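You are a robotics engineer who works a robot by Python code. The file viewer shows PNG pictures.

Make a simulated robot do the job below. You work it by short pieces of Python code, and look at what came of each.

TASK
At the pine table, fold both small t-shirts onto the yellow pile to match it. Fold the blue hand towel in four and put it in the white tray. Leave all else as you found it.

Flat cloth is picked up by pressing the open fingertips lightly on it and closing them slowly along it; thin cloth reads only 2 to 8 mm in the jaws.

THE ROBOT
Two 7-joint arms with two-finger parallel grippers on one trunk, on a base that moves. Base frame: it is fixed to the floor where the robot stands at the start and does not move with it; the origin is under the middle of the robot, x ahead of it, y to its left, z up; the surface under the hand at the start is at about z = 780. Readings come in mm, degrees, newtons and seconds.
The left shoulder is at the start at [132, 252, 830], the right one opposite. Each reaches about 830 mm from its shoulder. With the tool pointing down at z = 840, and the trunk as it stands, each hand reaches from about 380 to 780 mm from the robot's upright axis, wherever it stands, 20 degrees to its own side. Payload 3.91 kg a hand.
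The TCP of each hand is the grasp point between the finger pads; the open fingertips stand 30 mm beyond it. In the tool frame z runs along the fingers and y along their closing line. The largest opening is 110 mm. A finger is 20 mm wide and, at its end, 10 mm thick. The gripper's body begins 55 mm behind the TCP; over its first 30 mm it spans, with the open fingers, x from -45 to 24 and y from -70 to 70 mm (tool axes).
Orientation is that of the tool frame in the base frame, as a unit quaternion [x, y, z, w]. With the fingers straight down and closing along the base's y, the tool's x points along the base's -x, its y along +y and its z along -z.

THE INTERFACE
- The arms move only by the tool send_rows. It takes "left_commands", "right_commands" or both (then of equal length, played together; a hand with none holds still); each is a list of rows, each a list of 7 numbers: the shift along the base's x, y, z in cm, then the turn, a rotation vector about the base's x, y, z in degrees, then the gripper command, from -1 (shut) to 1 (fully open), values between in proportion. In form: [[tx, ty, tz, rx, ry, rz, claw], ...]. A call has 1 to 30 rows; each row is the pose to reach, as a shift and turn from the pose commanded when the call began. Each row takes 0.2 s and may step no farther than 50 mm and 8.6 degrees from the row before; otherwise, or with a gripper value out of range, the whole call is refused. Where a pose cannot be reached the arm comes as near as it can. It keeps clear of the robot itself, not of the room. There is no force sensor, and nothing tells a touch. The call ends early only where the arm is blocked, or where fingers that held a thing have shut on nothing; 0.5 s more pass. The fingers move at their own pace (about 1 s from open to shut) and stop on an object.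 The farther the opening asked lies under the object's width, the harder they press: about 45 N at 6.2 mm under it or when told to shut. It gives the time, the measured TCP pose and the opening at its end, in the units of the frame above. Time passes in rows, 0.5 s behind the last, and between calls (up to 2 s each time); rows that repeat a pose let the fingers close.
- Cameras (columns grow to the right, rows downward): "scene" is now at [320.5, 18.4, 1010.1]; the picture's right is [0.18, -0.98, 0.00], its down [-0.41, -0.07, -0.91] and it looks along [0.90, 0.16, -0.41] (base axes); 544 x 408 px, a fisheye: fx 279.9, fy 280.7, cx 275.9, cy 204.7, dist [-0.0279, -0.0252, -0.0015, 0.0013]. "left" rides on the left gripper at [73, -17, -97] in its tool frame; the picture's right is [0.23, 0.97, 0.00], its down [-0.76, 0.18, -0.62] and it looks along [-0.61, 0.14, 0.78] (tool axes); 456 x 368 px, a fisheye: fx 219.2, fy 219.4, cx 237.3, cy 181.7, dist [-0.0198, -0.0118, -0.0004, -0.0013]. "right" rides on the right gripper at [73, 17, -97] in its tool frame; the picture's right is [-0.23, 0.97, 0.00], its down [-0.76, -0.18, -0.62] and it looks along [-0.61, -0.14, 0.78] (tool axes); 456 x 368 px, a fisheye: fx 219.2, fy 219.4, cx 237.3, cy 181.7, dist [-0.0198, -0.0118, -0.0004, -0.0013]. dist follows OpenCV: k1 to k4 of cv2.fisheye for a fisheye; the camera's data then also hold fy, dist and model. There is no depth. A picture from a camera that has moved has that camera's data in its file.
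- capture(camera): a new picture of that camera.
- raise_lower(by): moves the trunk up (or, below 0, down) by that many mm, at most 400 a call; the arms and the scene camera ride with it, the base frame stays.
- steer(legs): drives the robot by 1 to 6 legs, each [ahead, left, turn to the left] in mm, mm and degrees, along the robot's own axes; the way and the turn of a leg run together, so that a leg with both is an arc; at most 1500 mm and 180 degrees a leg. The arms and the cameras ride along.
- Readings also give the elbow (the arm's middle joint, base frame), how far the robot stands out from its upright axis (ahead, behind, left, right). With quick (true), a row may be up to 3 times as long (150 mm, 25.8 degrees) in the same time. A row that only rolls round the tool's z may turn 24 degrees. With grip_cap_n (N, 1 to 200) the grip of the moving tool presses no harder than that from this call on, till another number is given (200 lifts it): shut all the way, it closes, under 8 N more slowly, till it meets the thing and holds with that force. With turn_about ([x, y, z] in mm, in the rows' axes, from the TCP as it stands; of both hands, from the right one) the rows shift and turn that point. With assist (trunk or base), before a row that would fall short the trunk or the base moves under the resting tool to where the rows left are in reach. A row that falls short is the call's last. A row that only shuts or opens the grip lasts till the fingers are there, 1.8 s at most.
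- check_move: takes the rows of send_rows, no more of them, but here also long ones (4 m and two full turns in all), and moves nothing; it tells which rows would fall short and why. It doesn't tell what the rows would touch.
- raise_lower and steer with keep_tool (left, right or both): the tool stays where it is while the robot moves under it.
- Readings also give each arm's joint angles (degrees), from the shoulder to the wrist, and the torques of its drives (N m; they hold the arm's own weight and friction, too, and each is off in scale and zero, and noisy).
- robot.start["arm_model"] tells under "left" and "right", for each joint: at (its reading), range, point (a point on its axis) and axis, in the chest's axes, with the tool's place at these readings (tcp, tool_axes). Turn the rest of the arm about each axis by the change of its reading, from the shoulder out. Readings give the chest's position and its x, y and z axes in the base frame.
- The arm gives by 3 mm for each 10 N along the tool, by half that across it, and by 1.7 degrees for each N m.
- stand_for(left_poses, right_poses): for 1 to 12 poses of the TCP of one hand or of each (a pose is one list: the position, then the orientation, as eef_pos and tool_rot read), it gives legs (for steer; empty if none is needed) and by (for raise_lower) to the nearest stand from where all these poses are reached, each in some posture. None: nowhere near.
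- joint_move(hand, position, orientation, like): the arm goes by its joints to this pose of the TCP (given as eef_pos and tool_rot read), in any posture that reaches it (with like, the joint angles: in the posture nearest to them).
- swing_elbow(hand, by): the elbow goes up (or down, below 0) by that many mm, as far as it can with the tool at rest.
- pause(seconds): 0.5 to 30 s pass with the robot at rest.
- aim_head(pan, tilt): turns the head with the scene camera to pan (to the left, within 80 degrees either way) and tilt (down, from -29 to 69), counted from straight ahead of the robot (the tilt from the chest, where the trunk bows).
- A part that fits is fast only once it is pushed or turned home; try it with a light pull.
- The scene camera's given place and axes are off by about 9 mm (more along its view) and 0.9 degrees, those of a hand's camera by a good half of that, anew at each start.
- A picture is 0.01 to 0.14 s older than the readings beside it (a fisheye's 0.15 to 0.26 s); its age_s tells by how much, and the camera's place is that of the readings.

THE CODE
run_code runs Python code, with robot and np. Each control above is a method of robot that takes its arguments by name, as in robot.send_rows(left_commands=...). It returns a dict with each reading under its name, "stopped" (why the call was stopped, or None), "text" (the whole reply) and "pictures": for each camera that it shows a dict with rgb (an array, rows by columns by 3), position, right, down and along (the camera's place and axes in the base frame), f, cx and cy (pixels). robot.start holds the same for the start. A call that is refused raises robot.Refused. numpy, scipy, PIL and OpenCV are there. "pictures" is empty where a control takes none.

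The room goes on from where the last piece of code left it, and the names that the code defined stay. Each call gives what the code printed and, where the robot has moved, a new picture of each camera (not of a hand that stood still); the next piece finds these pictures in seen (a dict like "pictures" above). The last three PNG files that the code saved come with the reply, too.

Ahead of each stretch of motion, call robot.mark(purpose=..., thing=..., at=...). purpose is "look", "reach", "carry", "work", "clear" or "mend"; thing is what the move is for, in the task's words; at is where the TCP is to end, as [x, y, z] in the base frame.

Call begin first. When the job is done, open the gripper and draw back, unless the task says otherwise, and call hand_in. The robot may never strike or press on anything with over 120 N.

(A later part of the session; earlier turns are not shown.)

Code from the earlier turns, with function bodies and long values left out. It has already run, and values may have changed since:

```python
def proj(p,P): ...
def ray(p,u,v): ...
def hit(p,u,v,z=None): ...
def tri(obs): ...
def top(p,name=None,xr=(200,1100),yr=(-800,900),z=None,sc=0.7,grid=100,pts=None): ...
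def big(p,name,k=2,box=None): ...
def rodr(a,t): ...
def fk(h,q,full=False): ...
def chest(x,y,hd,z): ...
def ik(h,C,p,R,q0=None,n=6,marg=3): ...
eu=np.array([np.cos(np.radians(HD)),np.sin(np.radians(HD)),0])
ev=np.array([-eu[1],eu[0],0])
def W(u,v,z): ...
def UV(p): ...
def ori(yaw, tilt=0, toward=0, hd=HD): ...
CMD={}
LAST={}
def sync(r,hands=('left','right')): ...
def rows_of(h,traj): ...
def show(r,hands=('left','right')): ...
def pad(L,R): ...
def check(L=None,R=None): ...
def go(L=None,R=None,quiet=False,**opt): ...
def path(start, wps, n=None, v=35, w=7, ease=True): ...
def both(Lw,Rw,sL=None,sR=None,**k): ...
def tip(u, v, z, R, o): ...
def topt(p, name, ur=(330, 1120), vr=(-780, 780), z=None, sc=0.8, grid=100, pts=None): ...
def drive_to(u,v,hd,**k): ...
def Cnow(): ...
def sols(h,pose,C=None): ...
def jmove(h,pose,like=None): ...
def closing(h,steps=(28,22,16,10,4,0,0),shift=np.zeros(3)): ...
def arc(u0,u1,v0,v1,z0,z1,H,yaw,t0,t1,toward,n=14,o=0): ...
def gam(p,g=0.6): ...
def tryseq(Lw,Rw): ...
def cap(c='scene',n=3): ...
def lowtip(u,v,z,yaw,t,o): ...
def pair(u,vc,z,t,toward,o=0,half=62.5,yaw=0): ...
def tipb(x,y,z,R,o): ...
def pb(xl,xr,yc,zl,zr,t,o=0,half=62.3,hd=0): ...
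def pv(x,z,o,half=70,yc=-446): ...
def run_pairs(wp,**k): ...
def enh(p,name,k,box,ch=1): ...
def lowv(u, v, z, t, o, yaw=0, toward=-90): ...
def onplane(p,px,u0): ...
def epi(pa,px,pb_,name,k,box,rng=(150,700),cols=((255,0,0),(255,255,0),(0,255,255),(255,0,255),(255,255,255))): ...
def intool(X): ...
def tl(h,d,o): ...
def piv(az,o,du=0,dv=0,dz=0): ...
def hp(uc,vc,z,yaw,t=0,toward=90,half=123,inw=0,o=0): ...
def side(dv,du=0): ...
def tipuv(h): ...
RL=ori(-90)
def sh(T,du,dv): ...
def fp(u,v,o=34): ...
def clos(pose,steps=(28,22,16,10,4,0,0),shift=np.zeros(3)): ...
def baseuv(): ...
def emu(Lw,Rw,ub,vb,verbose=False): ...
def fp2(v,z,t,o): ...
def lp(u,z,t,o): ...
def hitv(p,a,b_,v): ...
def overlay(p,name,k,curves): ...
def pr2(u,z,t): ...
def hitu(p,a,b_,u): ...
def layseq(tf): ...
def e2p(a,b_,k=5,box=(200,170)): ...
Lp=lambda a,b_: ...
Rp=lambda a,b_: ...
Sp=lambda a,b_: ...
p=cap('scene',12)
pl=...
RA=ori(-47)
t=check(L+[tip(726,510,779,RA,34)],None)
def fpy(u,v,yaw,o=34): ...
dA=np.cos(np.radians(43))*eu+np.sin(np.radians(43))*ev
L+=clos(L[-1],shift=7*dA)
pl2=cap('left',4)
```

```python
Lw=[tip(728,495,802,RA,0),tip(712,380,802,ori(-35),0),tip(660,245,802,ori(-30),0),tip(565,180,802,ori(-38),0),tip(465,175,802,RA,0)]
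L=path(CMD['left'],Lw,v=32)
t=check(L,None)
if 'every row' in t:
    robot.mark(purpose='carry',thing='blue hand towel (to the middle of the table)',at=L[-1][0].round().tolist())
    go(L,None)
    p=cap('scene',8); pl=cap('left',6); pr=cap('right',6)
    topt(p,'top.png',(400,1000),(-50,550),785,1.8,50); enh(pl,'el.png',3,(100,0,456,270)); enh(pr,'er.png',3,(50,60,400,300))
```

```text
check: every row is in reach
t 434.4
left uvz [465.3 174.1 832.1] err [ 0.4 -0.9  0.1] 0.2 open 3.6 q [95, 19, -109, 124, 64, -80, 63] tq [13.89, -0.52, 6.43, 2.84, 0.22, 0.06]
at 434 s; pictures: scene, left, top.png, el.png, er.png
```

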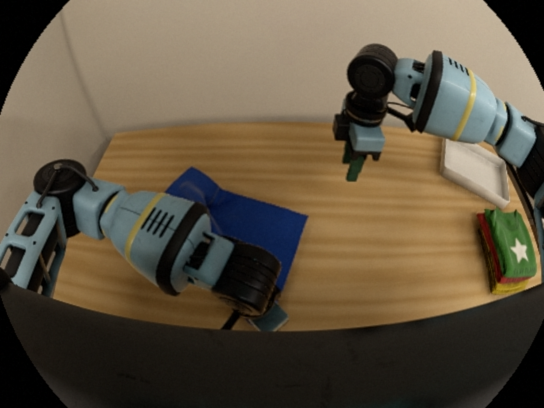

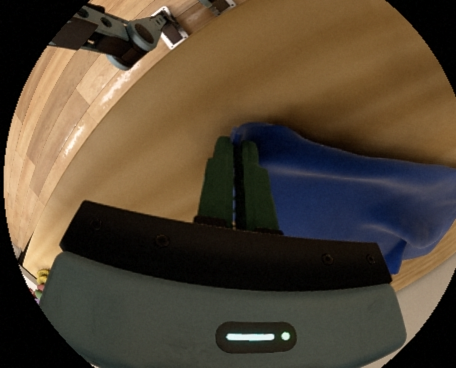

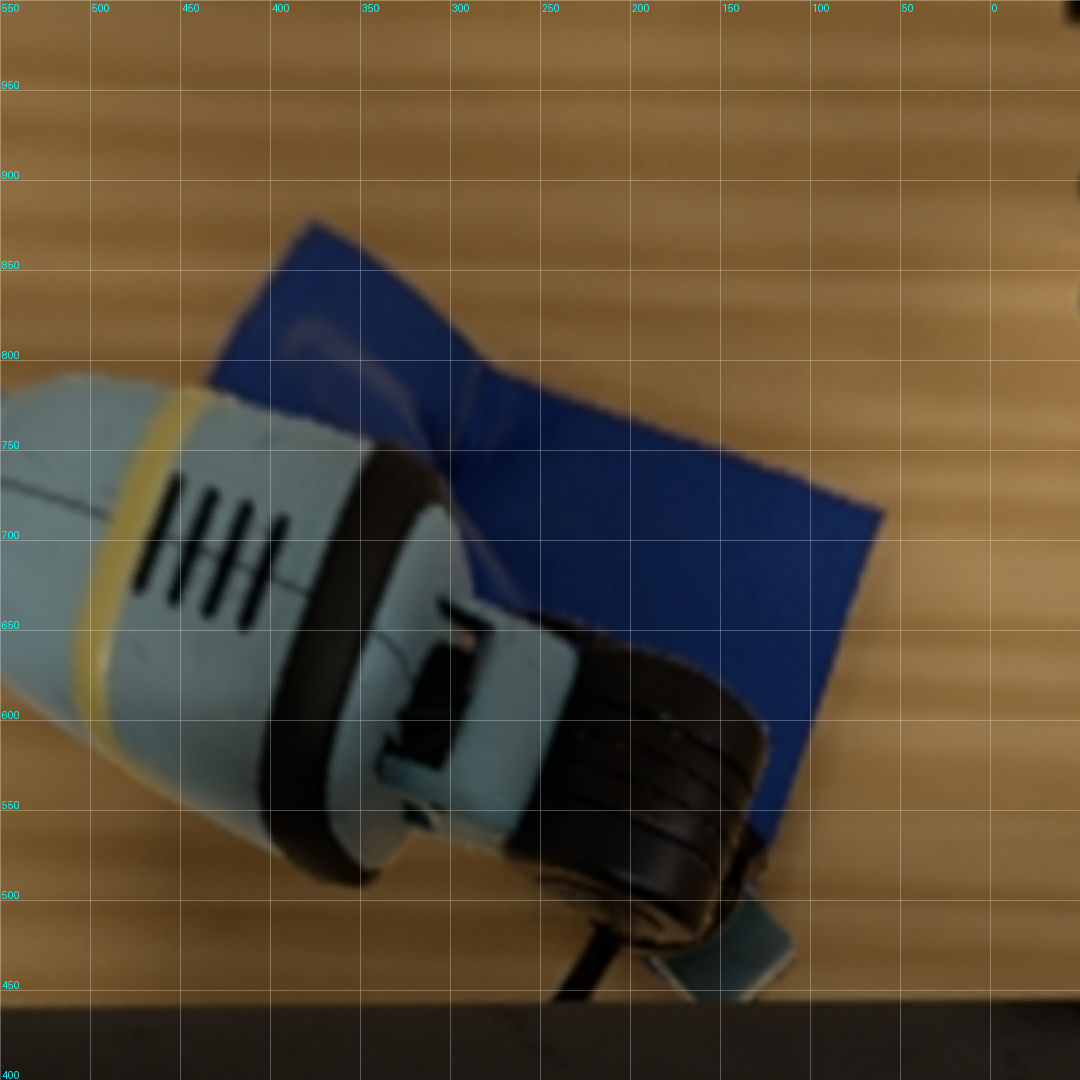

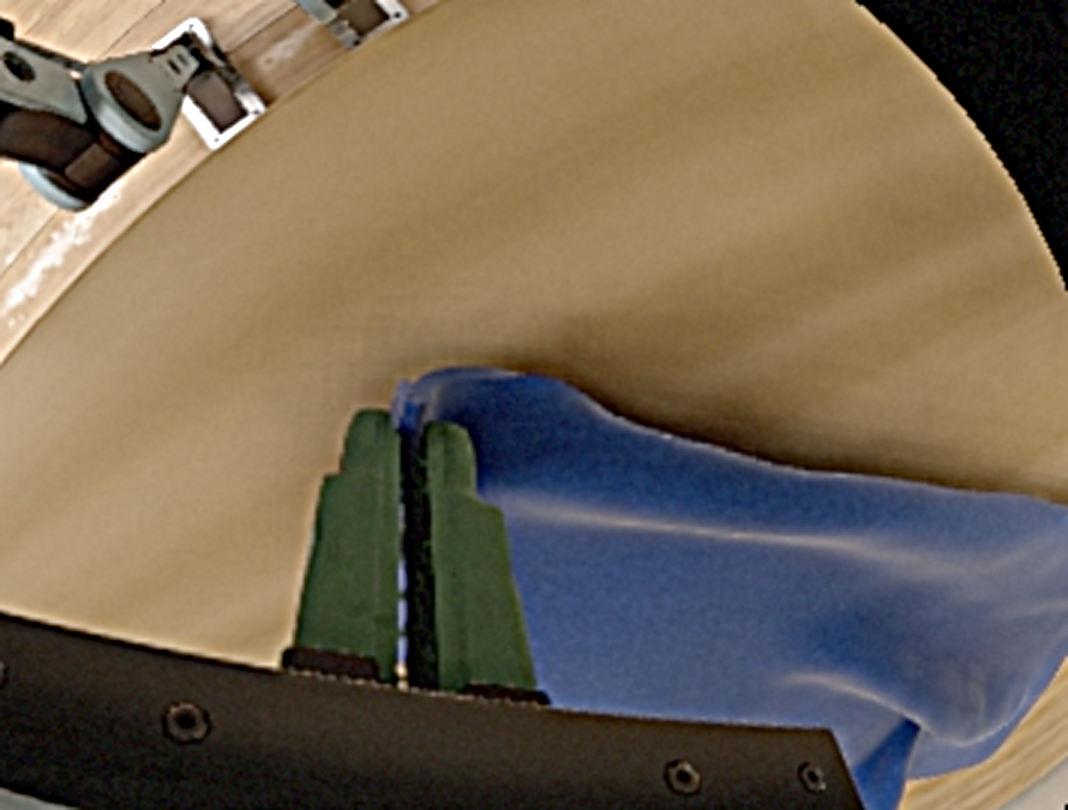

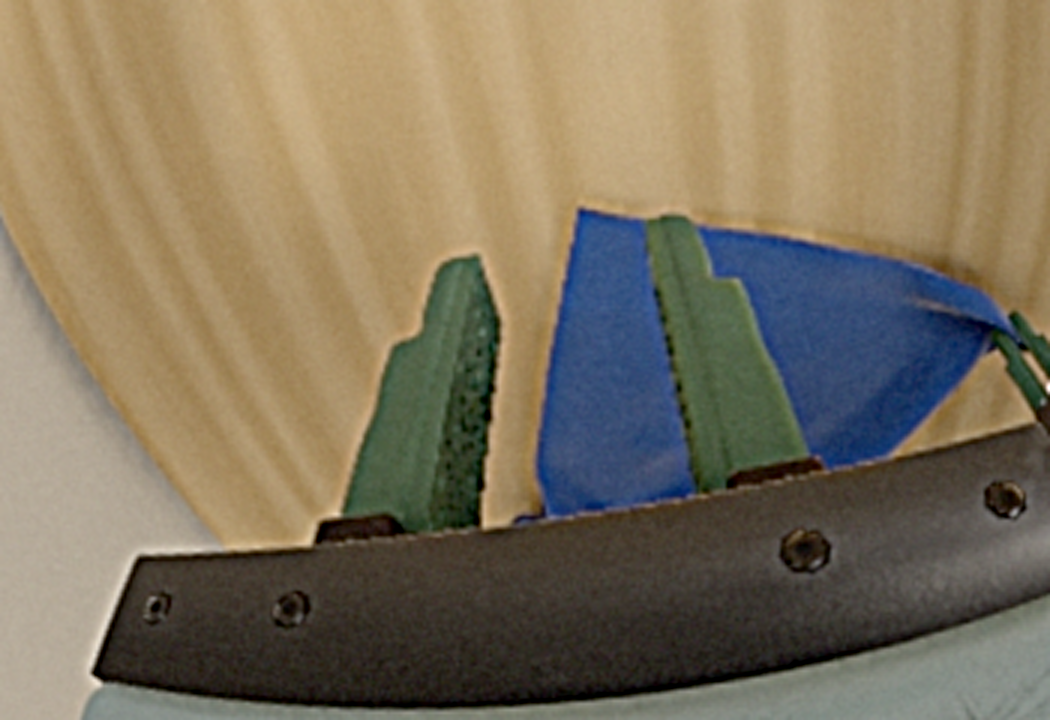

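```python
print('B from right cam',UV(hit(pr,580/3+50-.5,208/3+60-.5,783)),'edge BC',UV(hit(pr,538/3+50-.5,470/3+60-.5,783)),'edge AB',UV(hit(pr,830/3+50-.5,243/3+60-.5,783)))
def ep(uc,vc,z,az,t=0,o=0,half=131,zr=0):
    # left = near corner, right = far corner; az: azimuth from left to right; fingers lean by t toward az-90 (t>0) 
    d=np.array([np.cos(np.radians(az)),np.sin(np.radians(az))])*half
    return tip(uc-d[0],vc-d[1],z,ori(az,t,az-90),o),tip(uc+d[0],vc+d[1],z+zr,ori(180+az,t,az-90),o)
gB=[tip(707,40,890,ori(130),34),tip(707,85,825,ori(160),34),tip(707,85,780.5,ori(160),34)]
for az in (-20,-10,0):
  for uc_,vc_ in ((595,125),(615,125),(615,95)):
    seq=[ep(uc_,vc_,815,az),ep(uc_,vc_,930,az,10),ep(uc_,vc_+30,860,az,25),ep(uc_,vc_+50,800,az,35)]
    Lw=[CMD['left']]*2+[tip(465,175,802,ori(-30),0)]+[s[0] for s in seq]; Rw=gB+[s[1] for s in seq]
    Lw[0]=tip(465,175,802,ori(-45),0); Lw[1]=tip(465,175,802,ori(-40),0)
    print(az,uc_,vc_,emu(Lw,Rw,*baseuv()))
```

```text
B from right cam [716.4  58.8 783. ] edge BC [781.6 239.3 783. ] edge AB [586.7 102.8 783. ]
-20 595 125 right hand would fall short: row 13, 14 (row 13: the arm would meet the robot's body; short by 28.0 mm and 4.0
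-20 615 125 right hand would fall short: row 12, 13, 14 (row 12: the arm would meet the robot's body; short by 8.0 mm and 
-20 615 95 right hand would fall short: row 13, 14 (row 13: the arm would meet the robot's body; short by 24.0 mm and 4.0
-10 595 125 right hand would fall short: row 12, 13, 14 (row 12: the arm would meet the robot's body; short by 4.0 mm and 
-10 615 125 right hand would fall short: row 12, 13, 14 (row 12: the arm would meet the robot's body; short by 20.0 mm and
-10 615 95 right hand would fall short: row 13, 14 (row 13: the arm would meet the robot's body; short by 33.0 mm and 5.0
0 595 125 right hand would fall short: row 12, 13, 14 (row 12: the arm would meet the robot's body; short by 13.0 mm and
0 615 125 right hand would fall short: row 12, 13, 14 (row 12: the arm would meet the robot's body; short by 28.0 mm and
0 615 95 right hand would fall short: row 13, 14 (row 13: the arm would meet the robot's body; short by 39.0 mm and 6.0
at 434 s; pictures: scene
```

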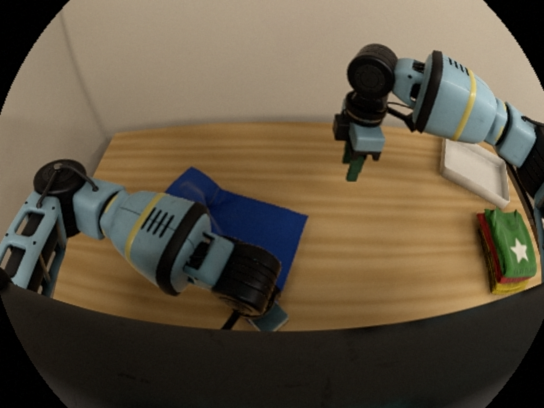

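```python
b0=baseuv()
for az in (-20,0):
  for du in (390,420):
    for dv in (0,-40,-80):
      uc_,vc_=b0[0]+du,b0[1]+dv
      seq=[ep(uc_,vc_,815,az),ep(uc_,vc_,930,az,10),ep(uc_,vc_,860,az,22),ep(uc_,vc_,800,az,32),ep(uc_,vc_+35,803,az,20,20)]
      Lw=[tip(465,175,802,ori(-45),0),tip(465,175,802,ori(-40),0),tip(465,175,802,ori(-30),0)]+[s[0] for s in seq]; Rw=gB+[s[1] for s in seq]
      print(az,du,dv,emu(Lw,Rw,*b0))
```

```text
-20 390 0 OK
-20 390 -40 OK
-20 390 -80 OK
-20 420 0 OK
-20 420 -40 OK
-20 420 -80 OK
0 390 0 OK
0 390 -40 OK
0 390 -80 OK
0 420 0 right hand would fall short: row 13, 14, 15 (row 13: the arm would meet the robot's body; short by 25.0 mm and
0 420 -40 OK
0 420 -80 OK
at 434 s; pictures: scene
```

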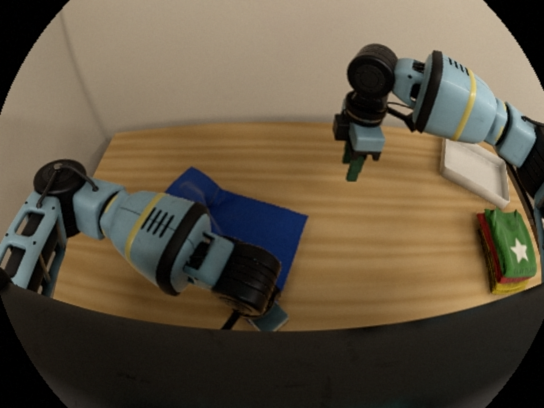

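```python
RB=ori(160)
R=path(CMD['right'],[tip(707,40,895,ori(130),34),tip(706,79.5,825,RB,34)],w=9)
t=check(None,R)
if 'every row' in t:
    robot.mark(purpose='reach',thing='blue hand towel (second corner)',at=tip(706,79.5,780.5,RB,34)[0].round().tolist())
    go(None,R)
    pr=cap('right',6); topt(pr,'tr.png',(620,800),(0,180),783,4,20,pts=fpy(706,79.5,160)); enh(pr,'er.png',3,(0,20,400,300))
```

```text
check: every row is in reach
t 437.0
right uvz [705.9  78.9 855. ] err [-0.  -0.6  0. ] 0.3 open 34.8 q [99, 16, -98, 80, 80, -78, -94] tq [19.91, 0.62, 8.7, 1.03, -0.1, 0.11]
at 437 s; pictures: scene, right, tr.png, er.png
```

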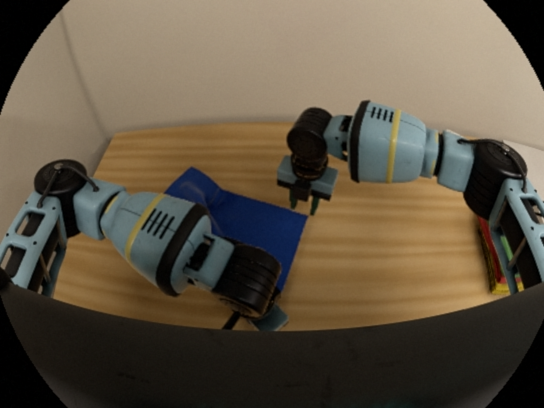

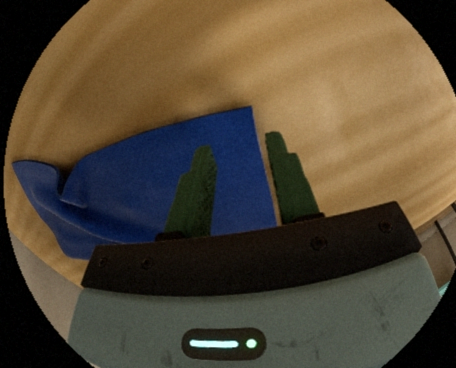

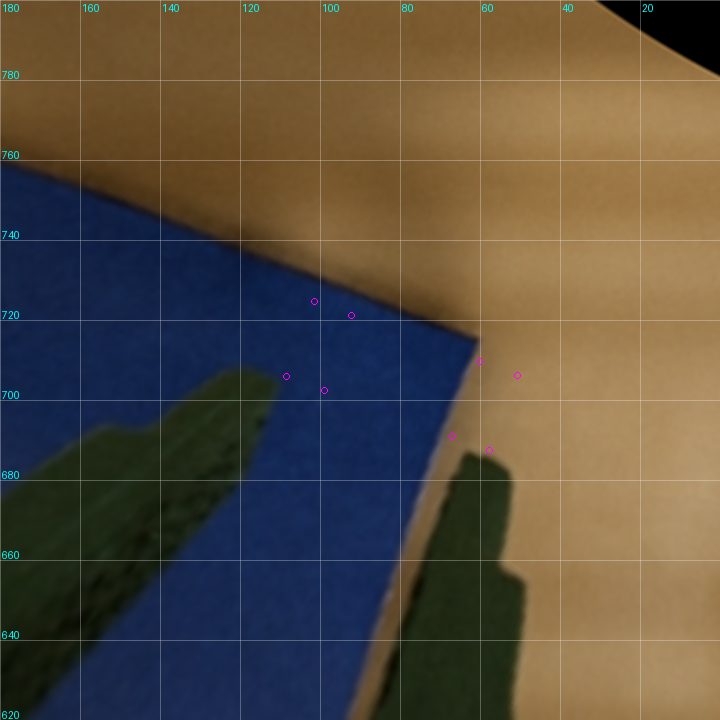

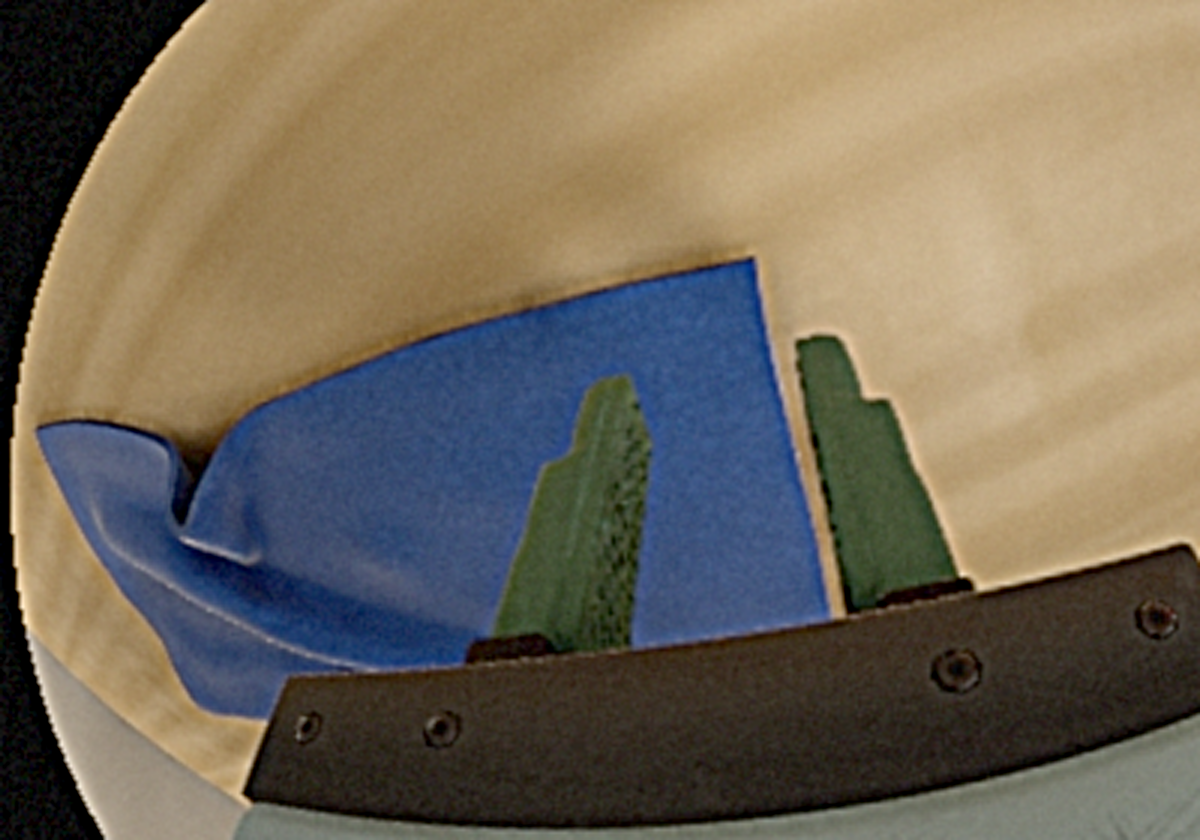

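```python
R=path(CMD['right'],[tip(705.5,81,780.5,RB,34)],n=4)
dB=np.cos(np.radians(70))*eu+np.sin(np.radians(70))*ev
R+=clos(R[-1],shift=8*dB)
r=go(None,R)
print(tipuv('left'),tipuv('right'),np.linalg.norm(tipuv('left')-tipuv('right')))
if r['right_opening']>2:
    Lw=[tip(462,150,812,ori(-35),0),tip(460,100,822,ori(-15),0),ep(590,55,825,0,half=130)[0]]
    Rw=[tip(708,75,800,ori(163),0),tip(716,62,818,ori(172),0),ep(590,55,825,0,half=130)[1]]
    L,R=both(Lw,Rw,v=25)
    t=check(L,R)
    if 'every row' in t:
        robot.mark(purpose='work',thing='blue hand towel (draw it flat)',at=ep(590,-230,825,0)[0][0].round().tolist())
        go(L,R)
        p=cap('scene',6); pl=cap('left',4); pr=cap('right',4)
        big(p,'sc.png',2); big(pl,'l.png',2.2); big(pr,'r.png',2.2)
```

```text
t 439.7
right uvz [708.9  87.4 814.5] err [ 0.8 -1.1  4. ] 0.2 open 4.0 q [96, 13, -100, 74, 79, -73, -96] tq [16.11, 0.33, 6.42, 0.2, -0.22, 0.55]
[465. 175. 802.] [708.2  88.5 780.5] 259.01880240631186
check: every row is in reach
t 442.2
left uvz [460.6  52.9 855.5] err [ 0.8 -2.   0.5] 0.3 open 3.6 q [88, -1, -98, 108, 66, -91, 110] tq [13.7, -2.44, 7.36, 2.96, 0.13, 0.06]
right uvz [721.1  53.5 854.7] err [ 1.2 -1.4 -0.3] 0.4 open 4.0 q [100, 18, -98, 78, 82, -77, -118] tq [19.77, 0.69, 8.89, 1.07, -0.07, 0.04]
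at 442 s; pictures: scene, right, left, sc.png, l.png, r.png
```

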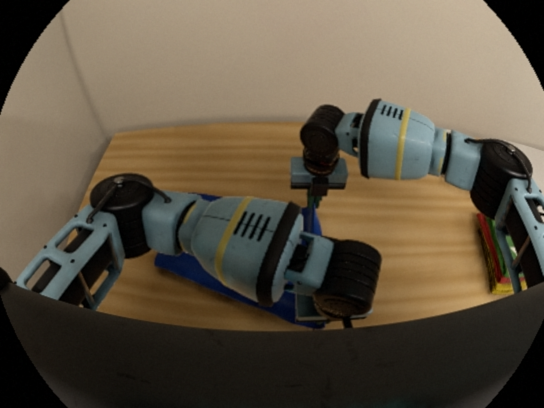

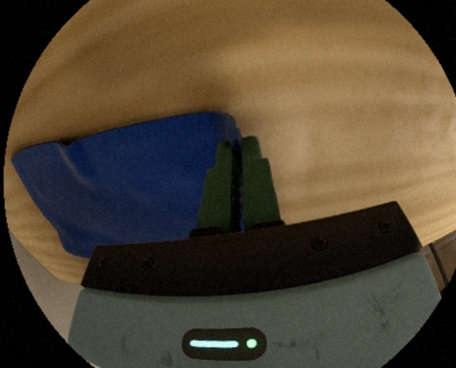

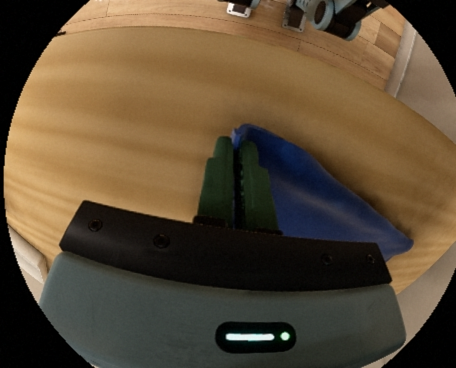

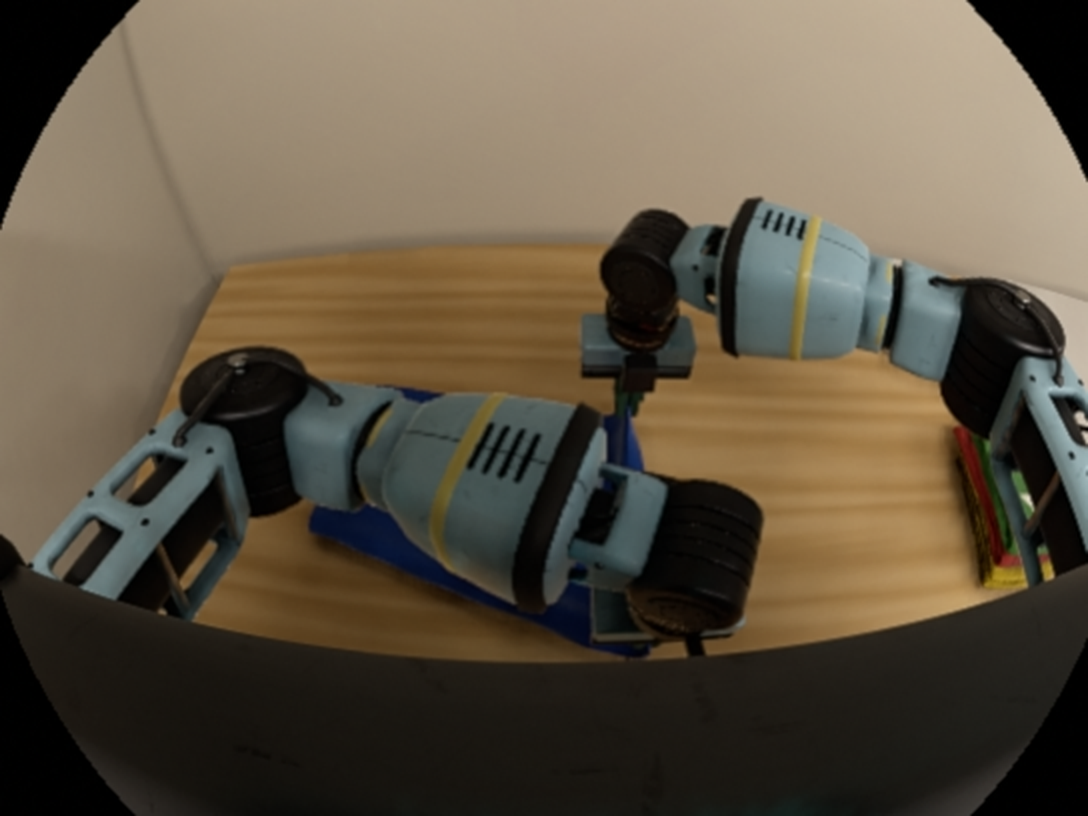

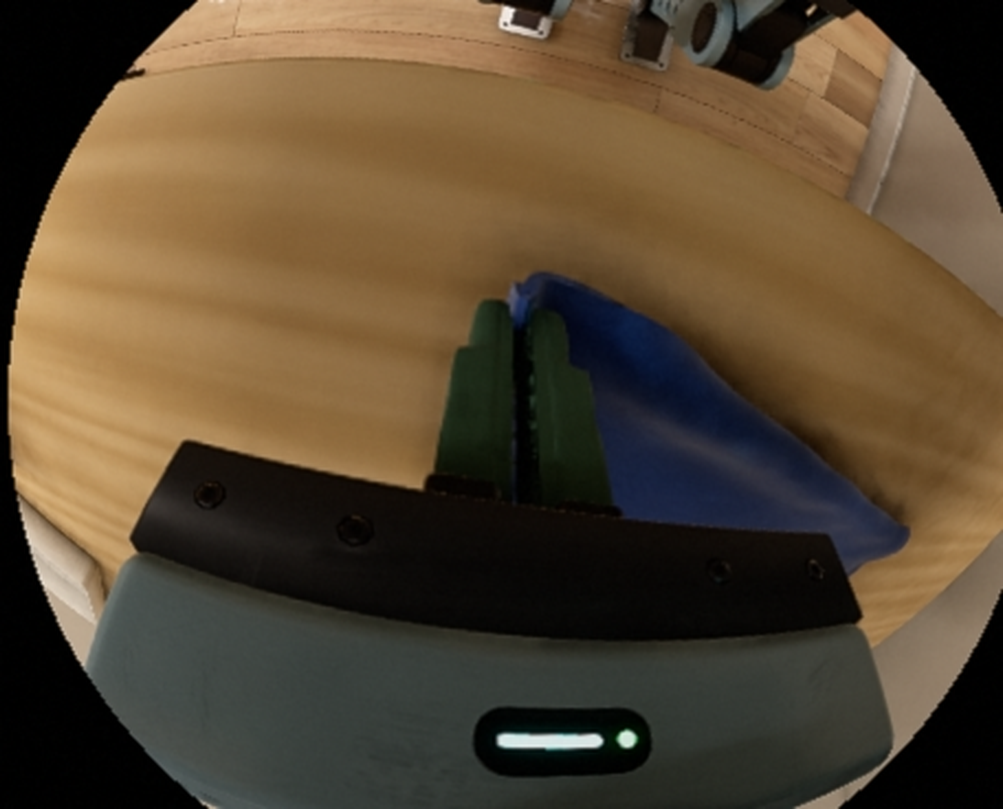

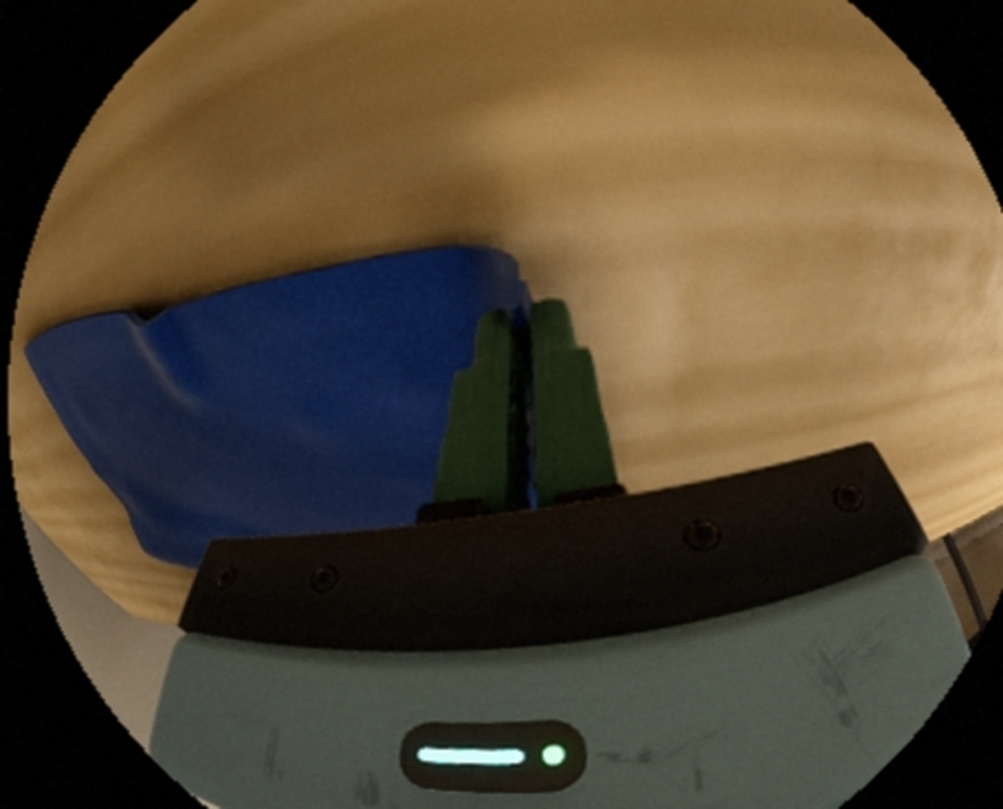

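```python
side(-320,25)
print(tipuv('left'),tipuv('right'))
p=cap('scene',6); pl=cap('left',6); pr=cap('right',6)
topt(p,'top.png',(420,900),(-350,300),783,1.6,50); topt(pl,'tl.png',(420,900),(-350,300),783,1.6,50); topt(pr,'tr.png',(420,900),(-350,300),783,1.6,50)
```

```text
stopped None base uv [ 214.  -184.8] heading 6.3 t 446.1
[ 486.6 -261.2  825. ] [ 746.7 -260.1  824.8]
at 446 s; pictures: scene, right, left, top.png, tl.png, tr.png
```

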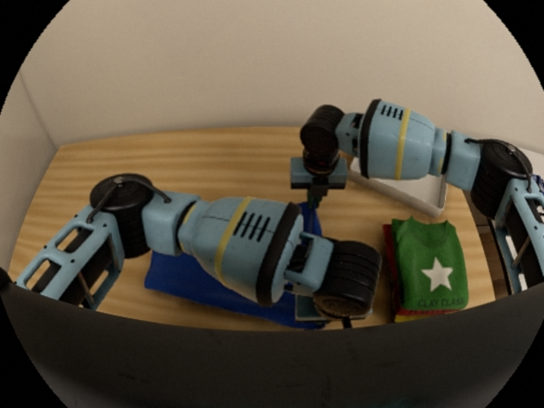

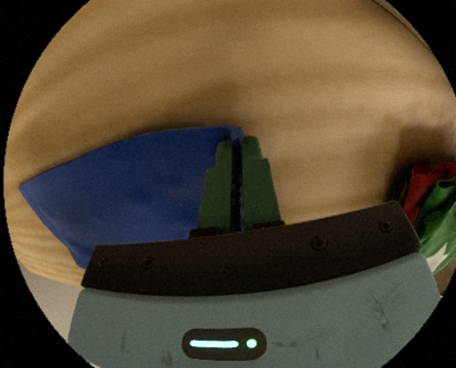

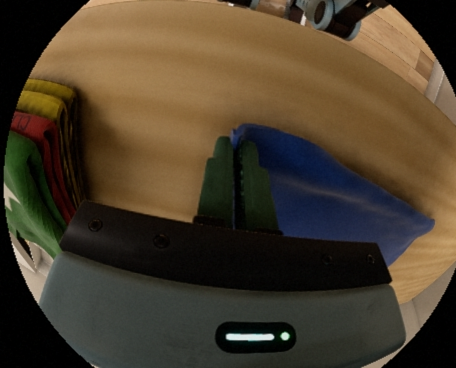

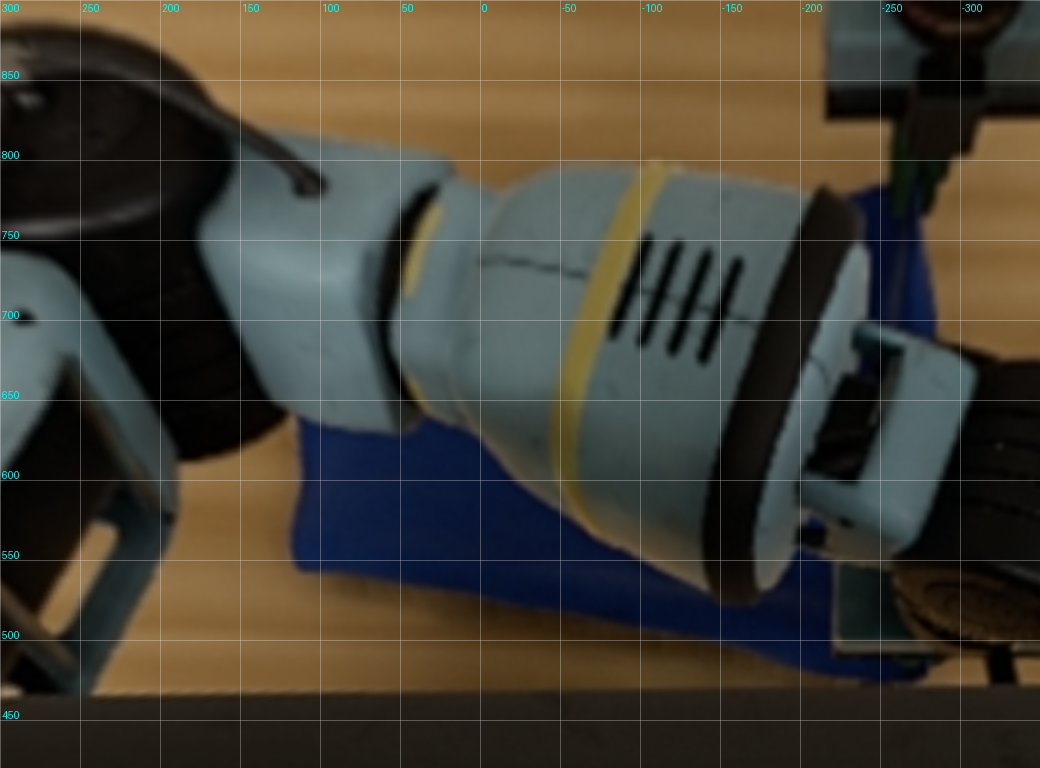

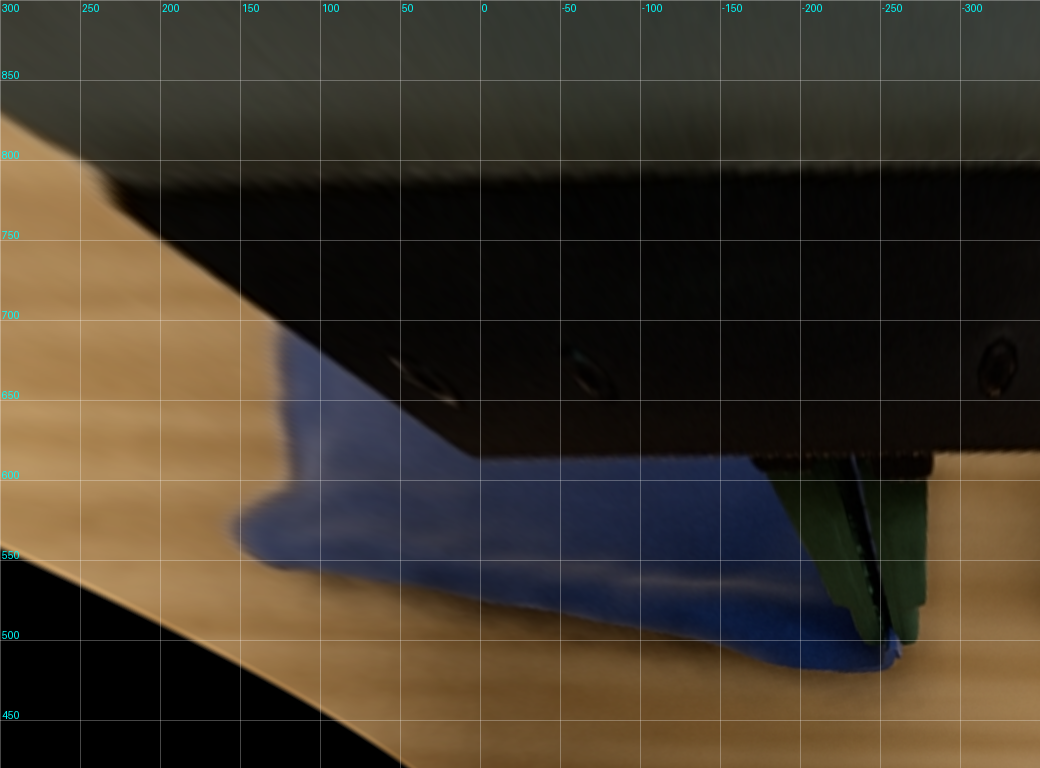

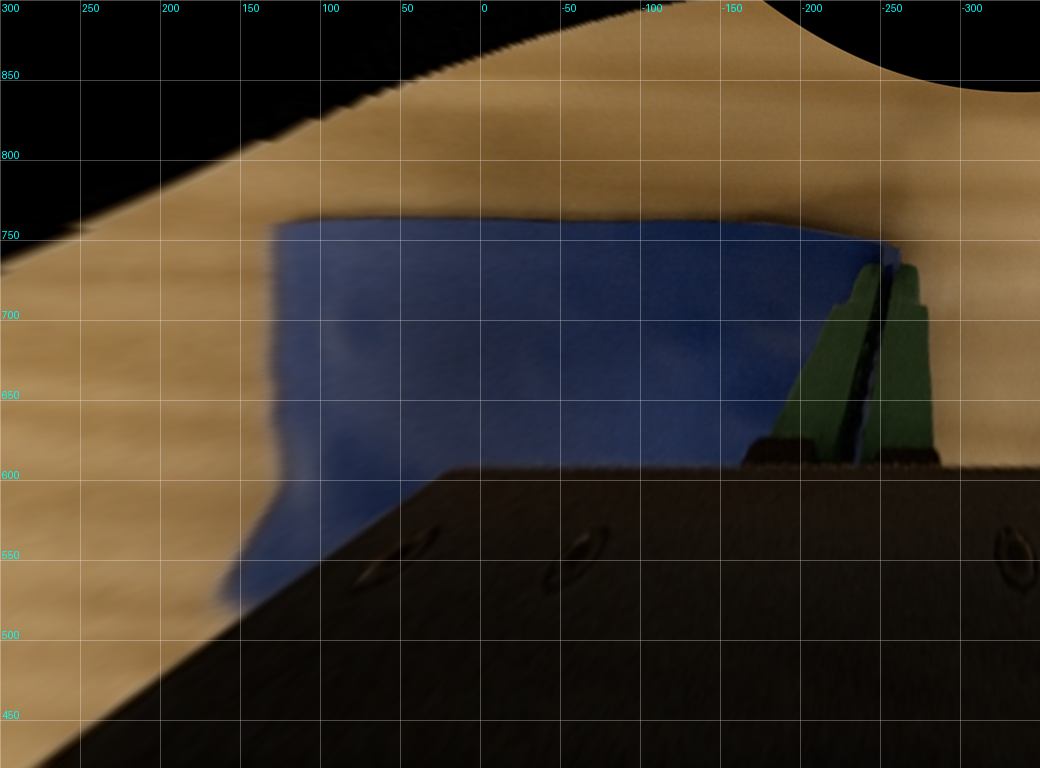

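```python
def gp(uc,vc,z,az,t=0,o=0,half=131,toward=None):
    # left and right corner; az: azimuth from left to right hand; lean t toward az+90 (away from the robot for az=-90)
    d=np.array([np.cos(np.radians(az)),np.sin(np.radians(az))])*half; tw=az+90 if toward is None else toward
    return tip(uc-d[0],vc-d[1],z,ori(az,t,tw),o),tip(uc+d[0],vc+d[1],z,ori(180+az,t,tw),o)
b0=baseuv(); print(b0,LAST['trunk travel left (down, up)'])
for du,zt,tt in ((400,1215,45),(370,1215,45),(340,1215,45),(400,1215,30),(370,1215,30),(430,1230,40)):
    seq=[gp(617,-235,900,-15,0),gp(615,-200,1020,-45,10),gp(b0[0]+du+15,-180,1130,-75,25),gp(b0[0]+du,-175,zt,-90,tt)]
    print(du,zt,tt,emu([s[0] for s in seq],[s[1] for s in seq],*b0))
```

```text
[ 214.  -184.8] [-446.0, 68.0]
400 1215 45 OK
370 1215 45 left hand would fall short: row 10, 11 (row 10: the arm would meet the robot's body; short by 8.0 mm and 3.0 d | right hand would fall short: row 11 (row 11: the arm would meet the robot's body; short by 18.0 mm and 5.0 deg
340 1215 45 left hand would fall short: row 9, 10, 11 (row 9: the arm would meet the robot's body; short by 4.0 mm and 1.0 | right hand would fall short: row 10, 11 (row 10: the arm would meet the robot's body; short by 20.0 mm and 5.0
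400 1215 30 OK
370 1215 30 left hand would fall short: row 10, 11 (row 10: the arm would meet the robot's body; short by 6.0 mm and 1.0 d | right hand would fall short: row 11 (row 11: the arm would meet the robot's body; short by 19.0 mm and 3.0 deg
430 1230 40 OK
at 446 s; pictures: scene
```

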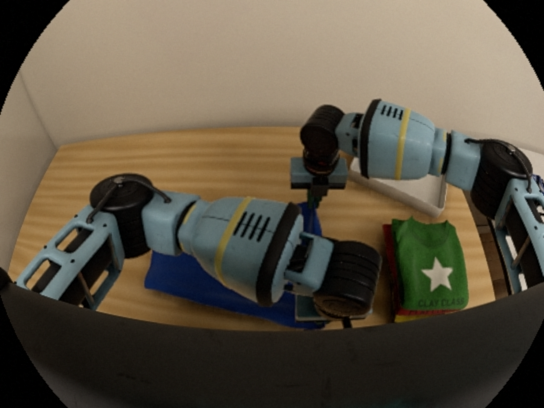

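```python
hfw=131
seq=[gp(617,-235,900,-15,0),gp(618,-200,1020,-45,10),gp(625,-180,1130,-75,22),gp(618,-178,1215,-90,32)]
L,R=run_pairs(seq,v=38,w=7)
t=check(L,R)
if 'every row' in t:
    robot.mark(purpose='work',thing='blue hand towel (hang it out to free the tucked corner)',at=L[-1][0].round().tolist())
    go(L,R)
    p=cap('scene',6); pl=cap('left',4); pr=cap('right',4)
    gam(p,'sc.png') if False else big(p,'sc.png',2); big(pl,'l.png',2.2); big(pr,'r.png',2.2)
```

```text
check: every row is in reach
t 450.3
left uvz [ 601.7  -46.5 1240.4] err [-0.4  0.5 -0. ] 0.2 open 3.6 q [140, 38, -76, 127, 95, -100, -2] tq [12.99, -1.48, 6.04, -4.01, -0.5, -0.18]
right uvz [ 602.  -308.6 1240.1] err [-0.1  0.4 -0.3] 0.2 open 4.0 q [140, 36, -75, 126, 95, -102, 0] tq [13.31, -0.37, 7.16, -4.47, -0.54, -0.1]
at 455 s; pictures: scene, right, left, sc.png, l.png, r.png
```

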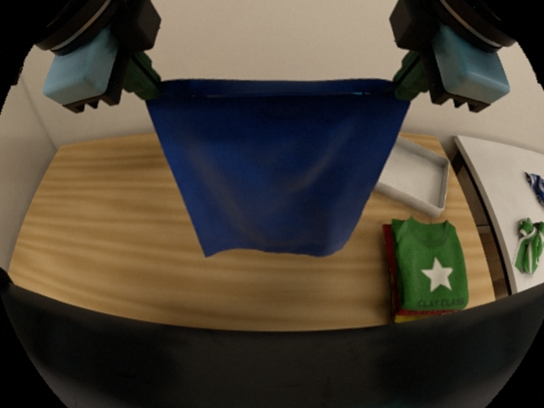

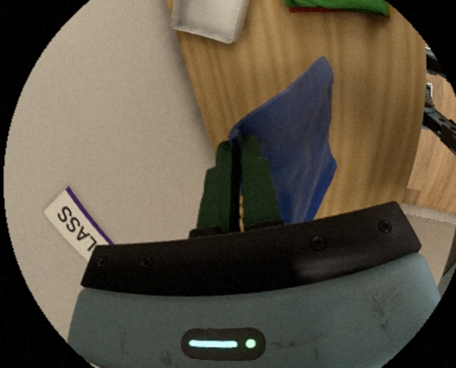

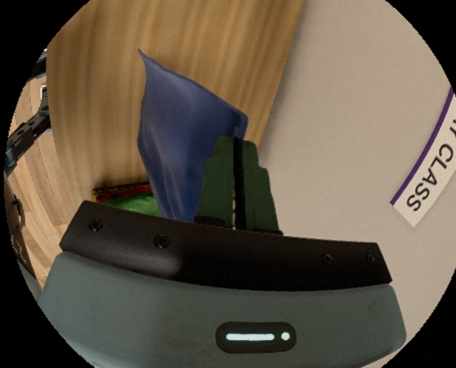

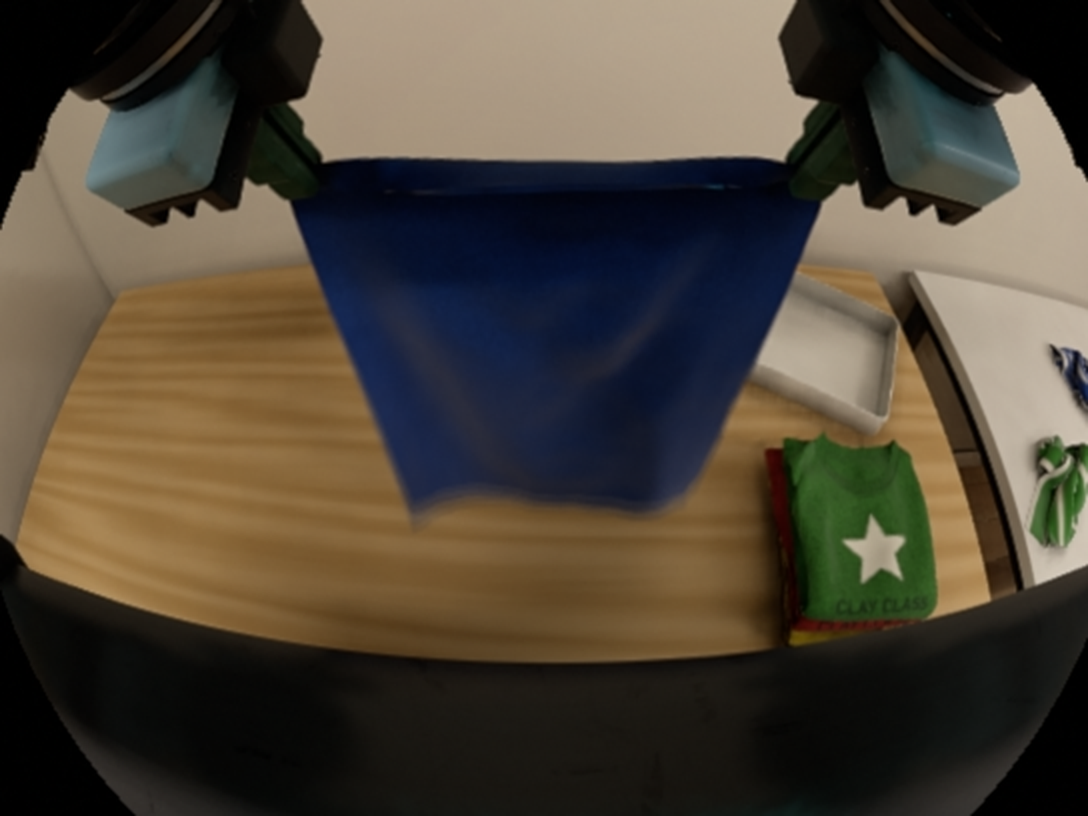

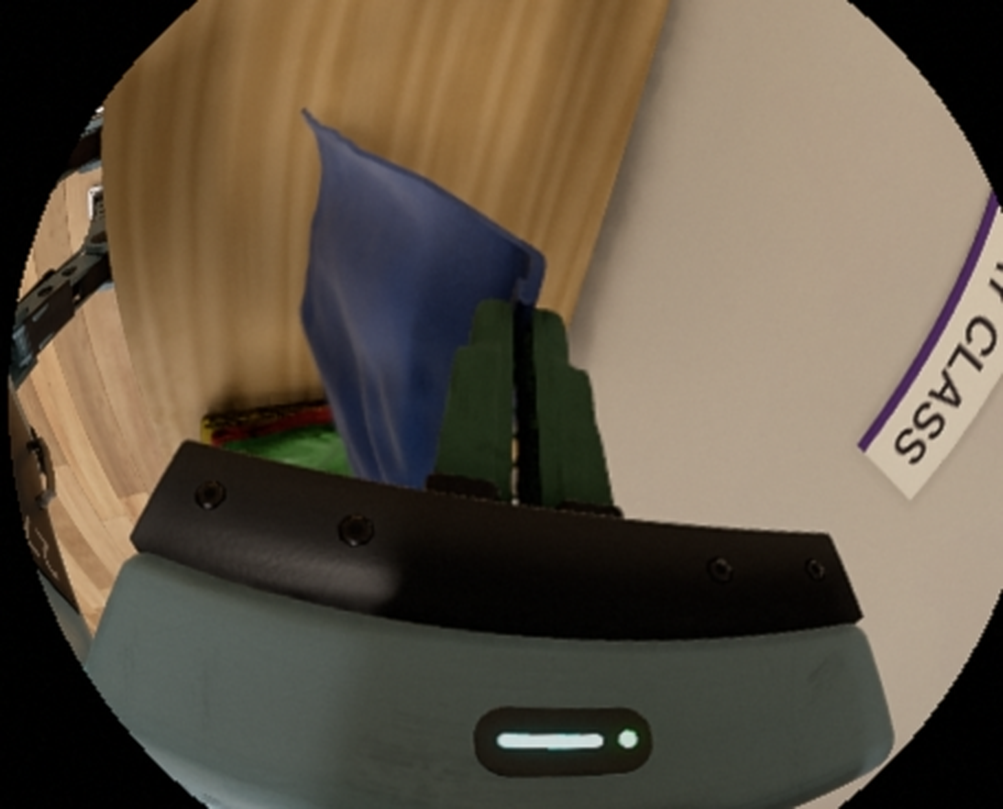

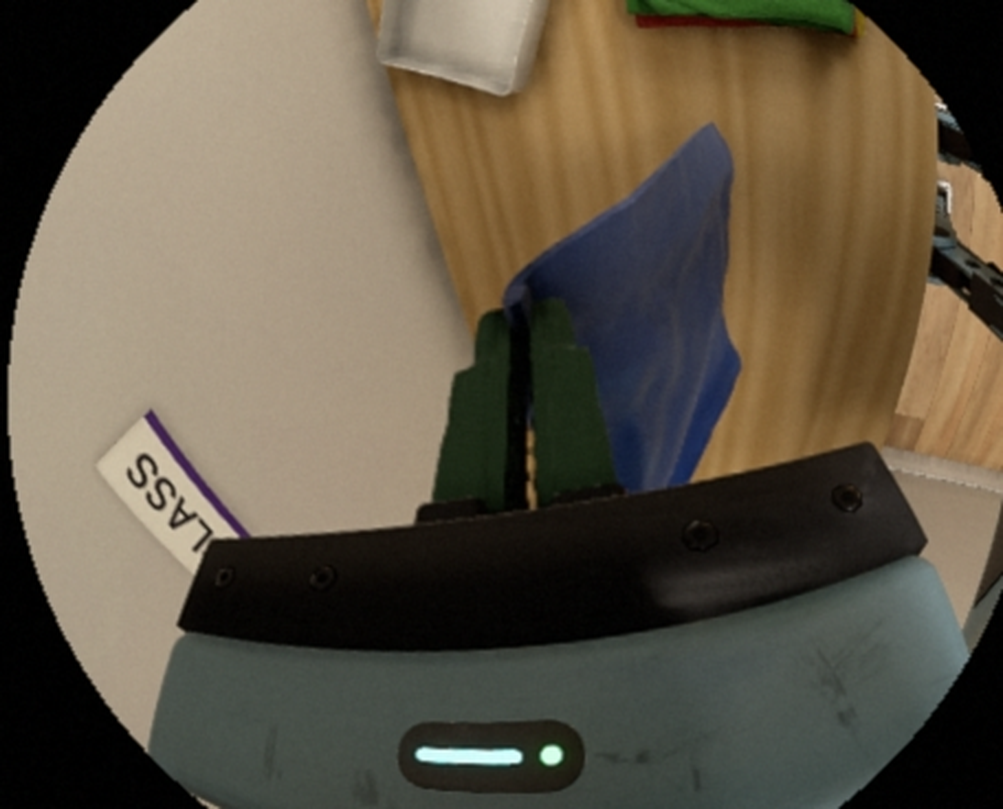

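```python
robot.mark(purpose='work',thing='blue hand towel (lay the lower half flat for the first fold)',at=gp(775,-138,965,-90,28)[0][0].round().tolist())
side(42,-105)
tL,tR=tipuv('left'),tipuv('right'); print(tL,tR)
u0=(tL[0]+tR[0])/2; vt=(tL[1]+tR[1])/2
seq=[gp(u0+22,vt,1190,-90,32),gp(u0+75,vt,1135,-90,31),gp(u0+145,vt,1068,-90,30),gp(u0+215,vt,1005,-90,29),gp(u0+268,vt,962,-90,28)]
L,R=run_pairs(seq,v=26)
t=check(L,R)
if 'every row' in t:
    go(L,R)
    p=cap('scene',6); pl=cap('left',4); pr=cap('right',4)
    topt(p,'top.png',(420,900),(-380,100),783,2,50); big(pl,'l.png',2.2); big(pr,'r.png',2.2)
```

```text
stopped None base uv [ 111.5 -144.8] heading 6.2 t 456.6
[ 511.9   -4.2 1215.6] [ 512.5 -266.2 1215.1]
check: every row is in reach
t 461.4
left uvz [767.4  -4.4 987.6] err [ 1.3 -0.  -0.9] 0.5 open 3.6 q [110, 24, -94, 78, 66, -69, -31] tq [20.78, 0.2, 8.07, 0.15, -0.45, 0.13]
right uvz [ 766.5 -266.4  987.6] err [ 0.4 -0.2 -0.9] 0.5 open 4.0 q [110, 24, -94, 79, 65, -70, -30] tq [21.49, 1.62, 9.44, 0.0, -0.46, 0.12]
at 462 s; pictures: scene, right, left, top.png, l.png, r.png
```

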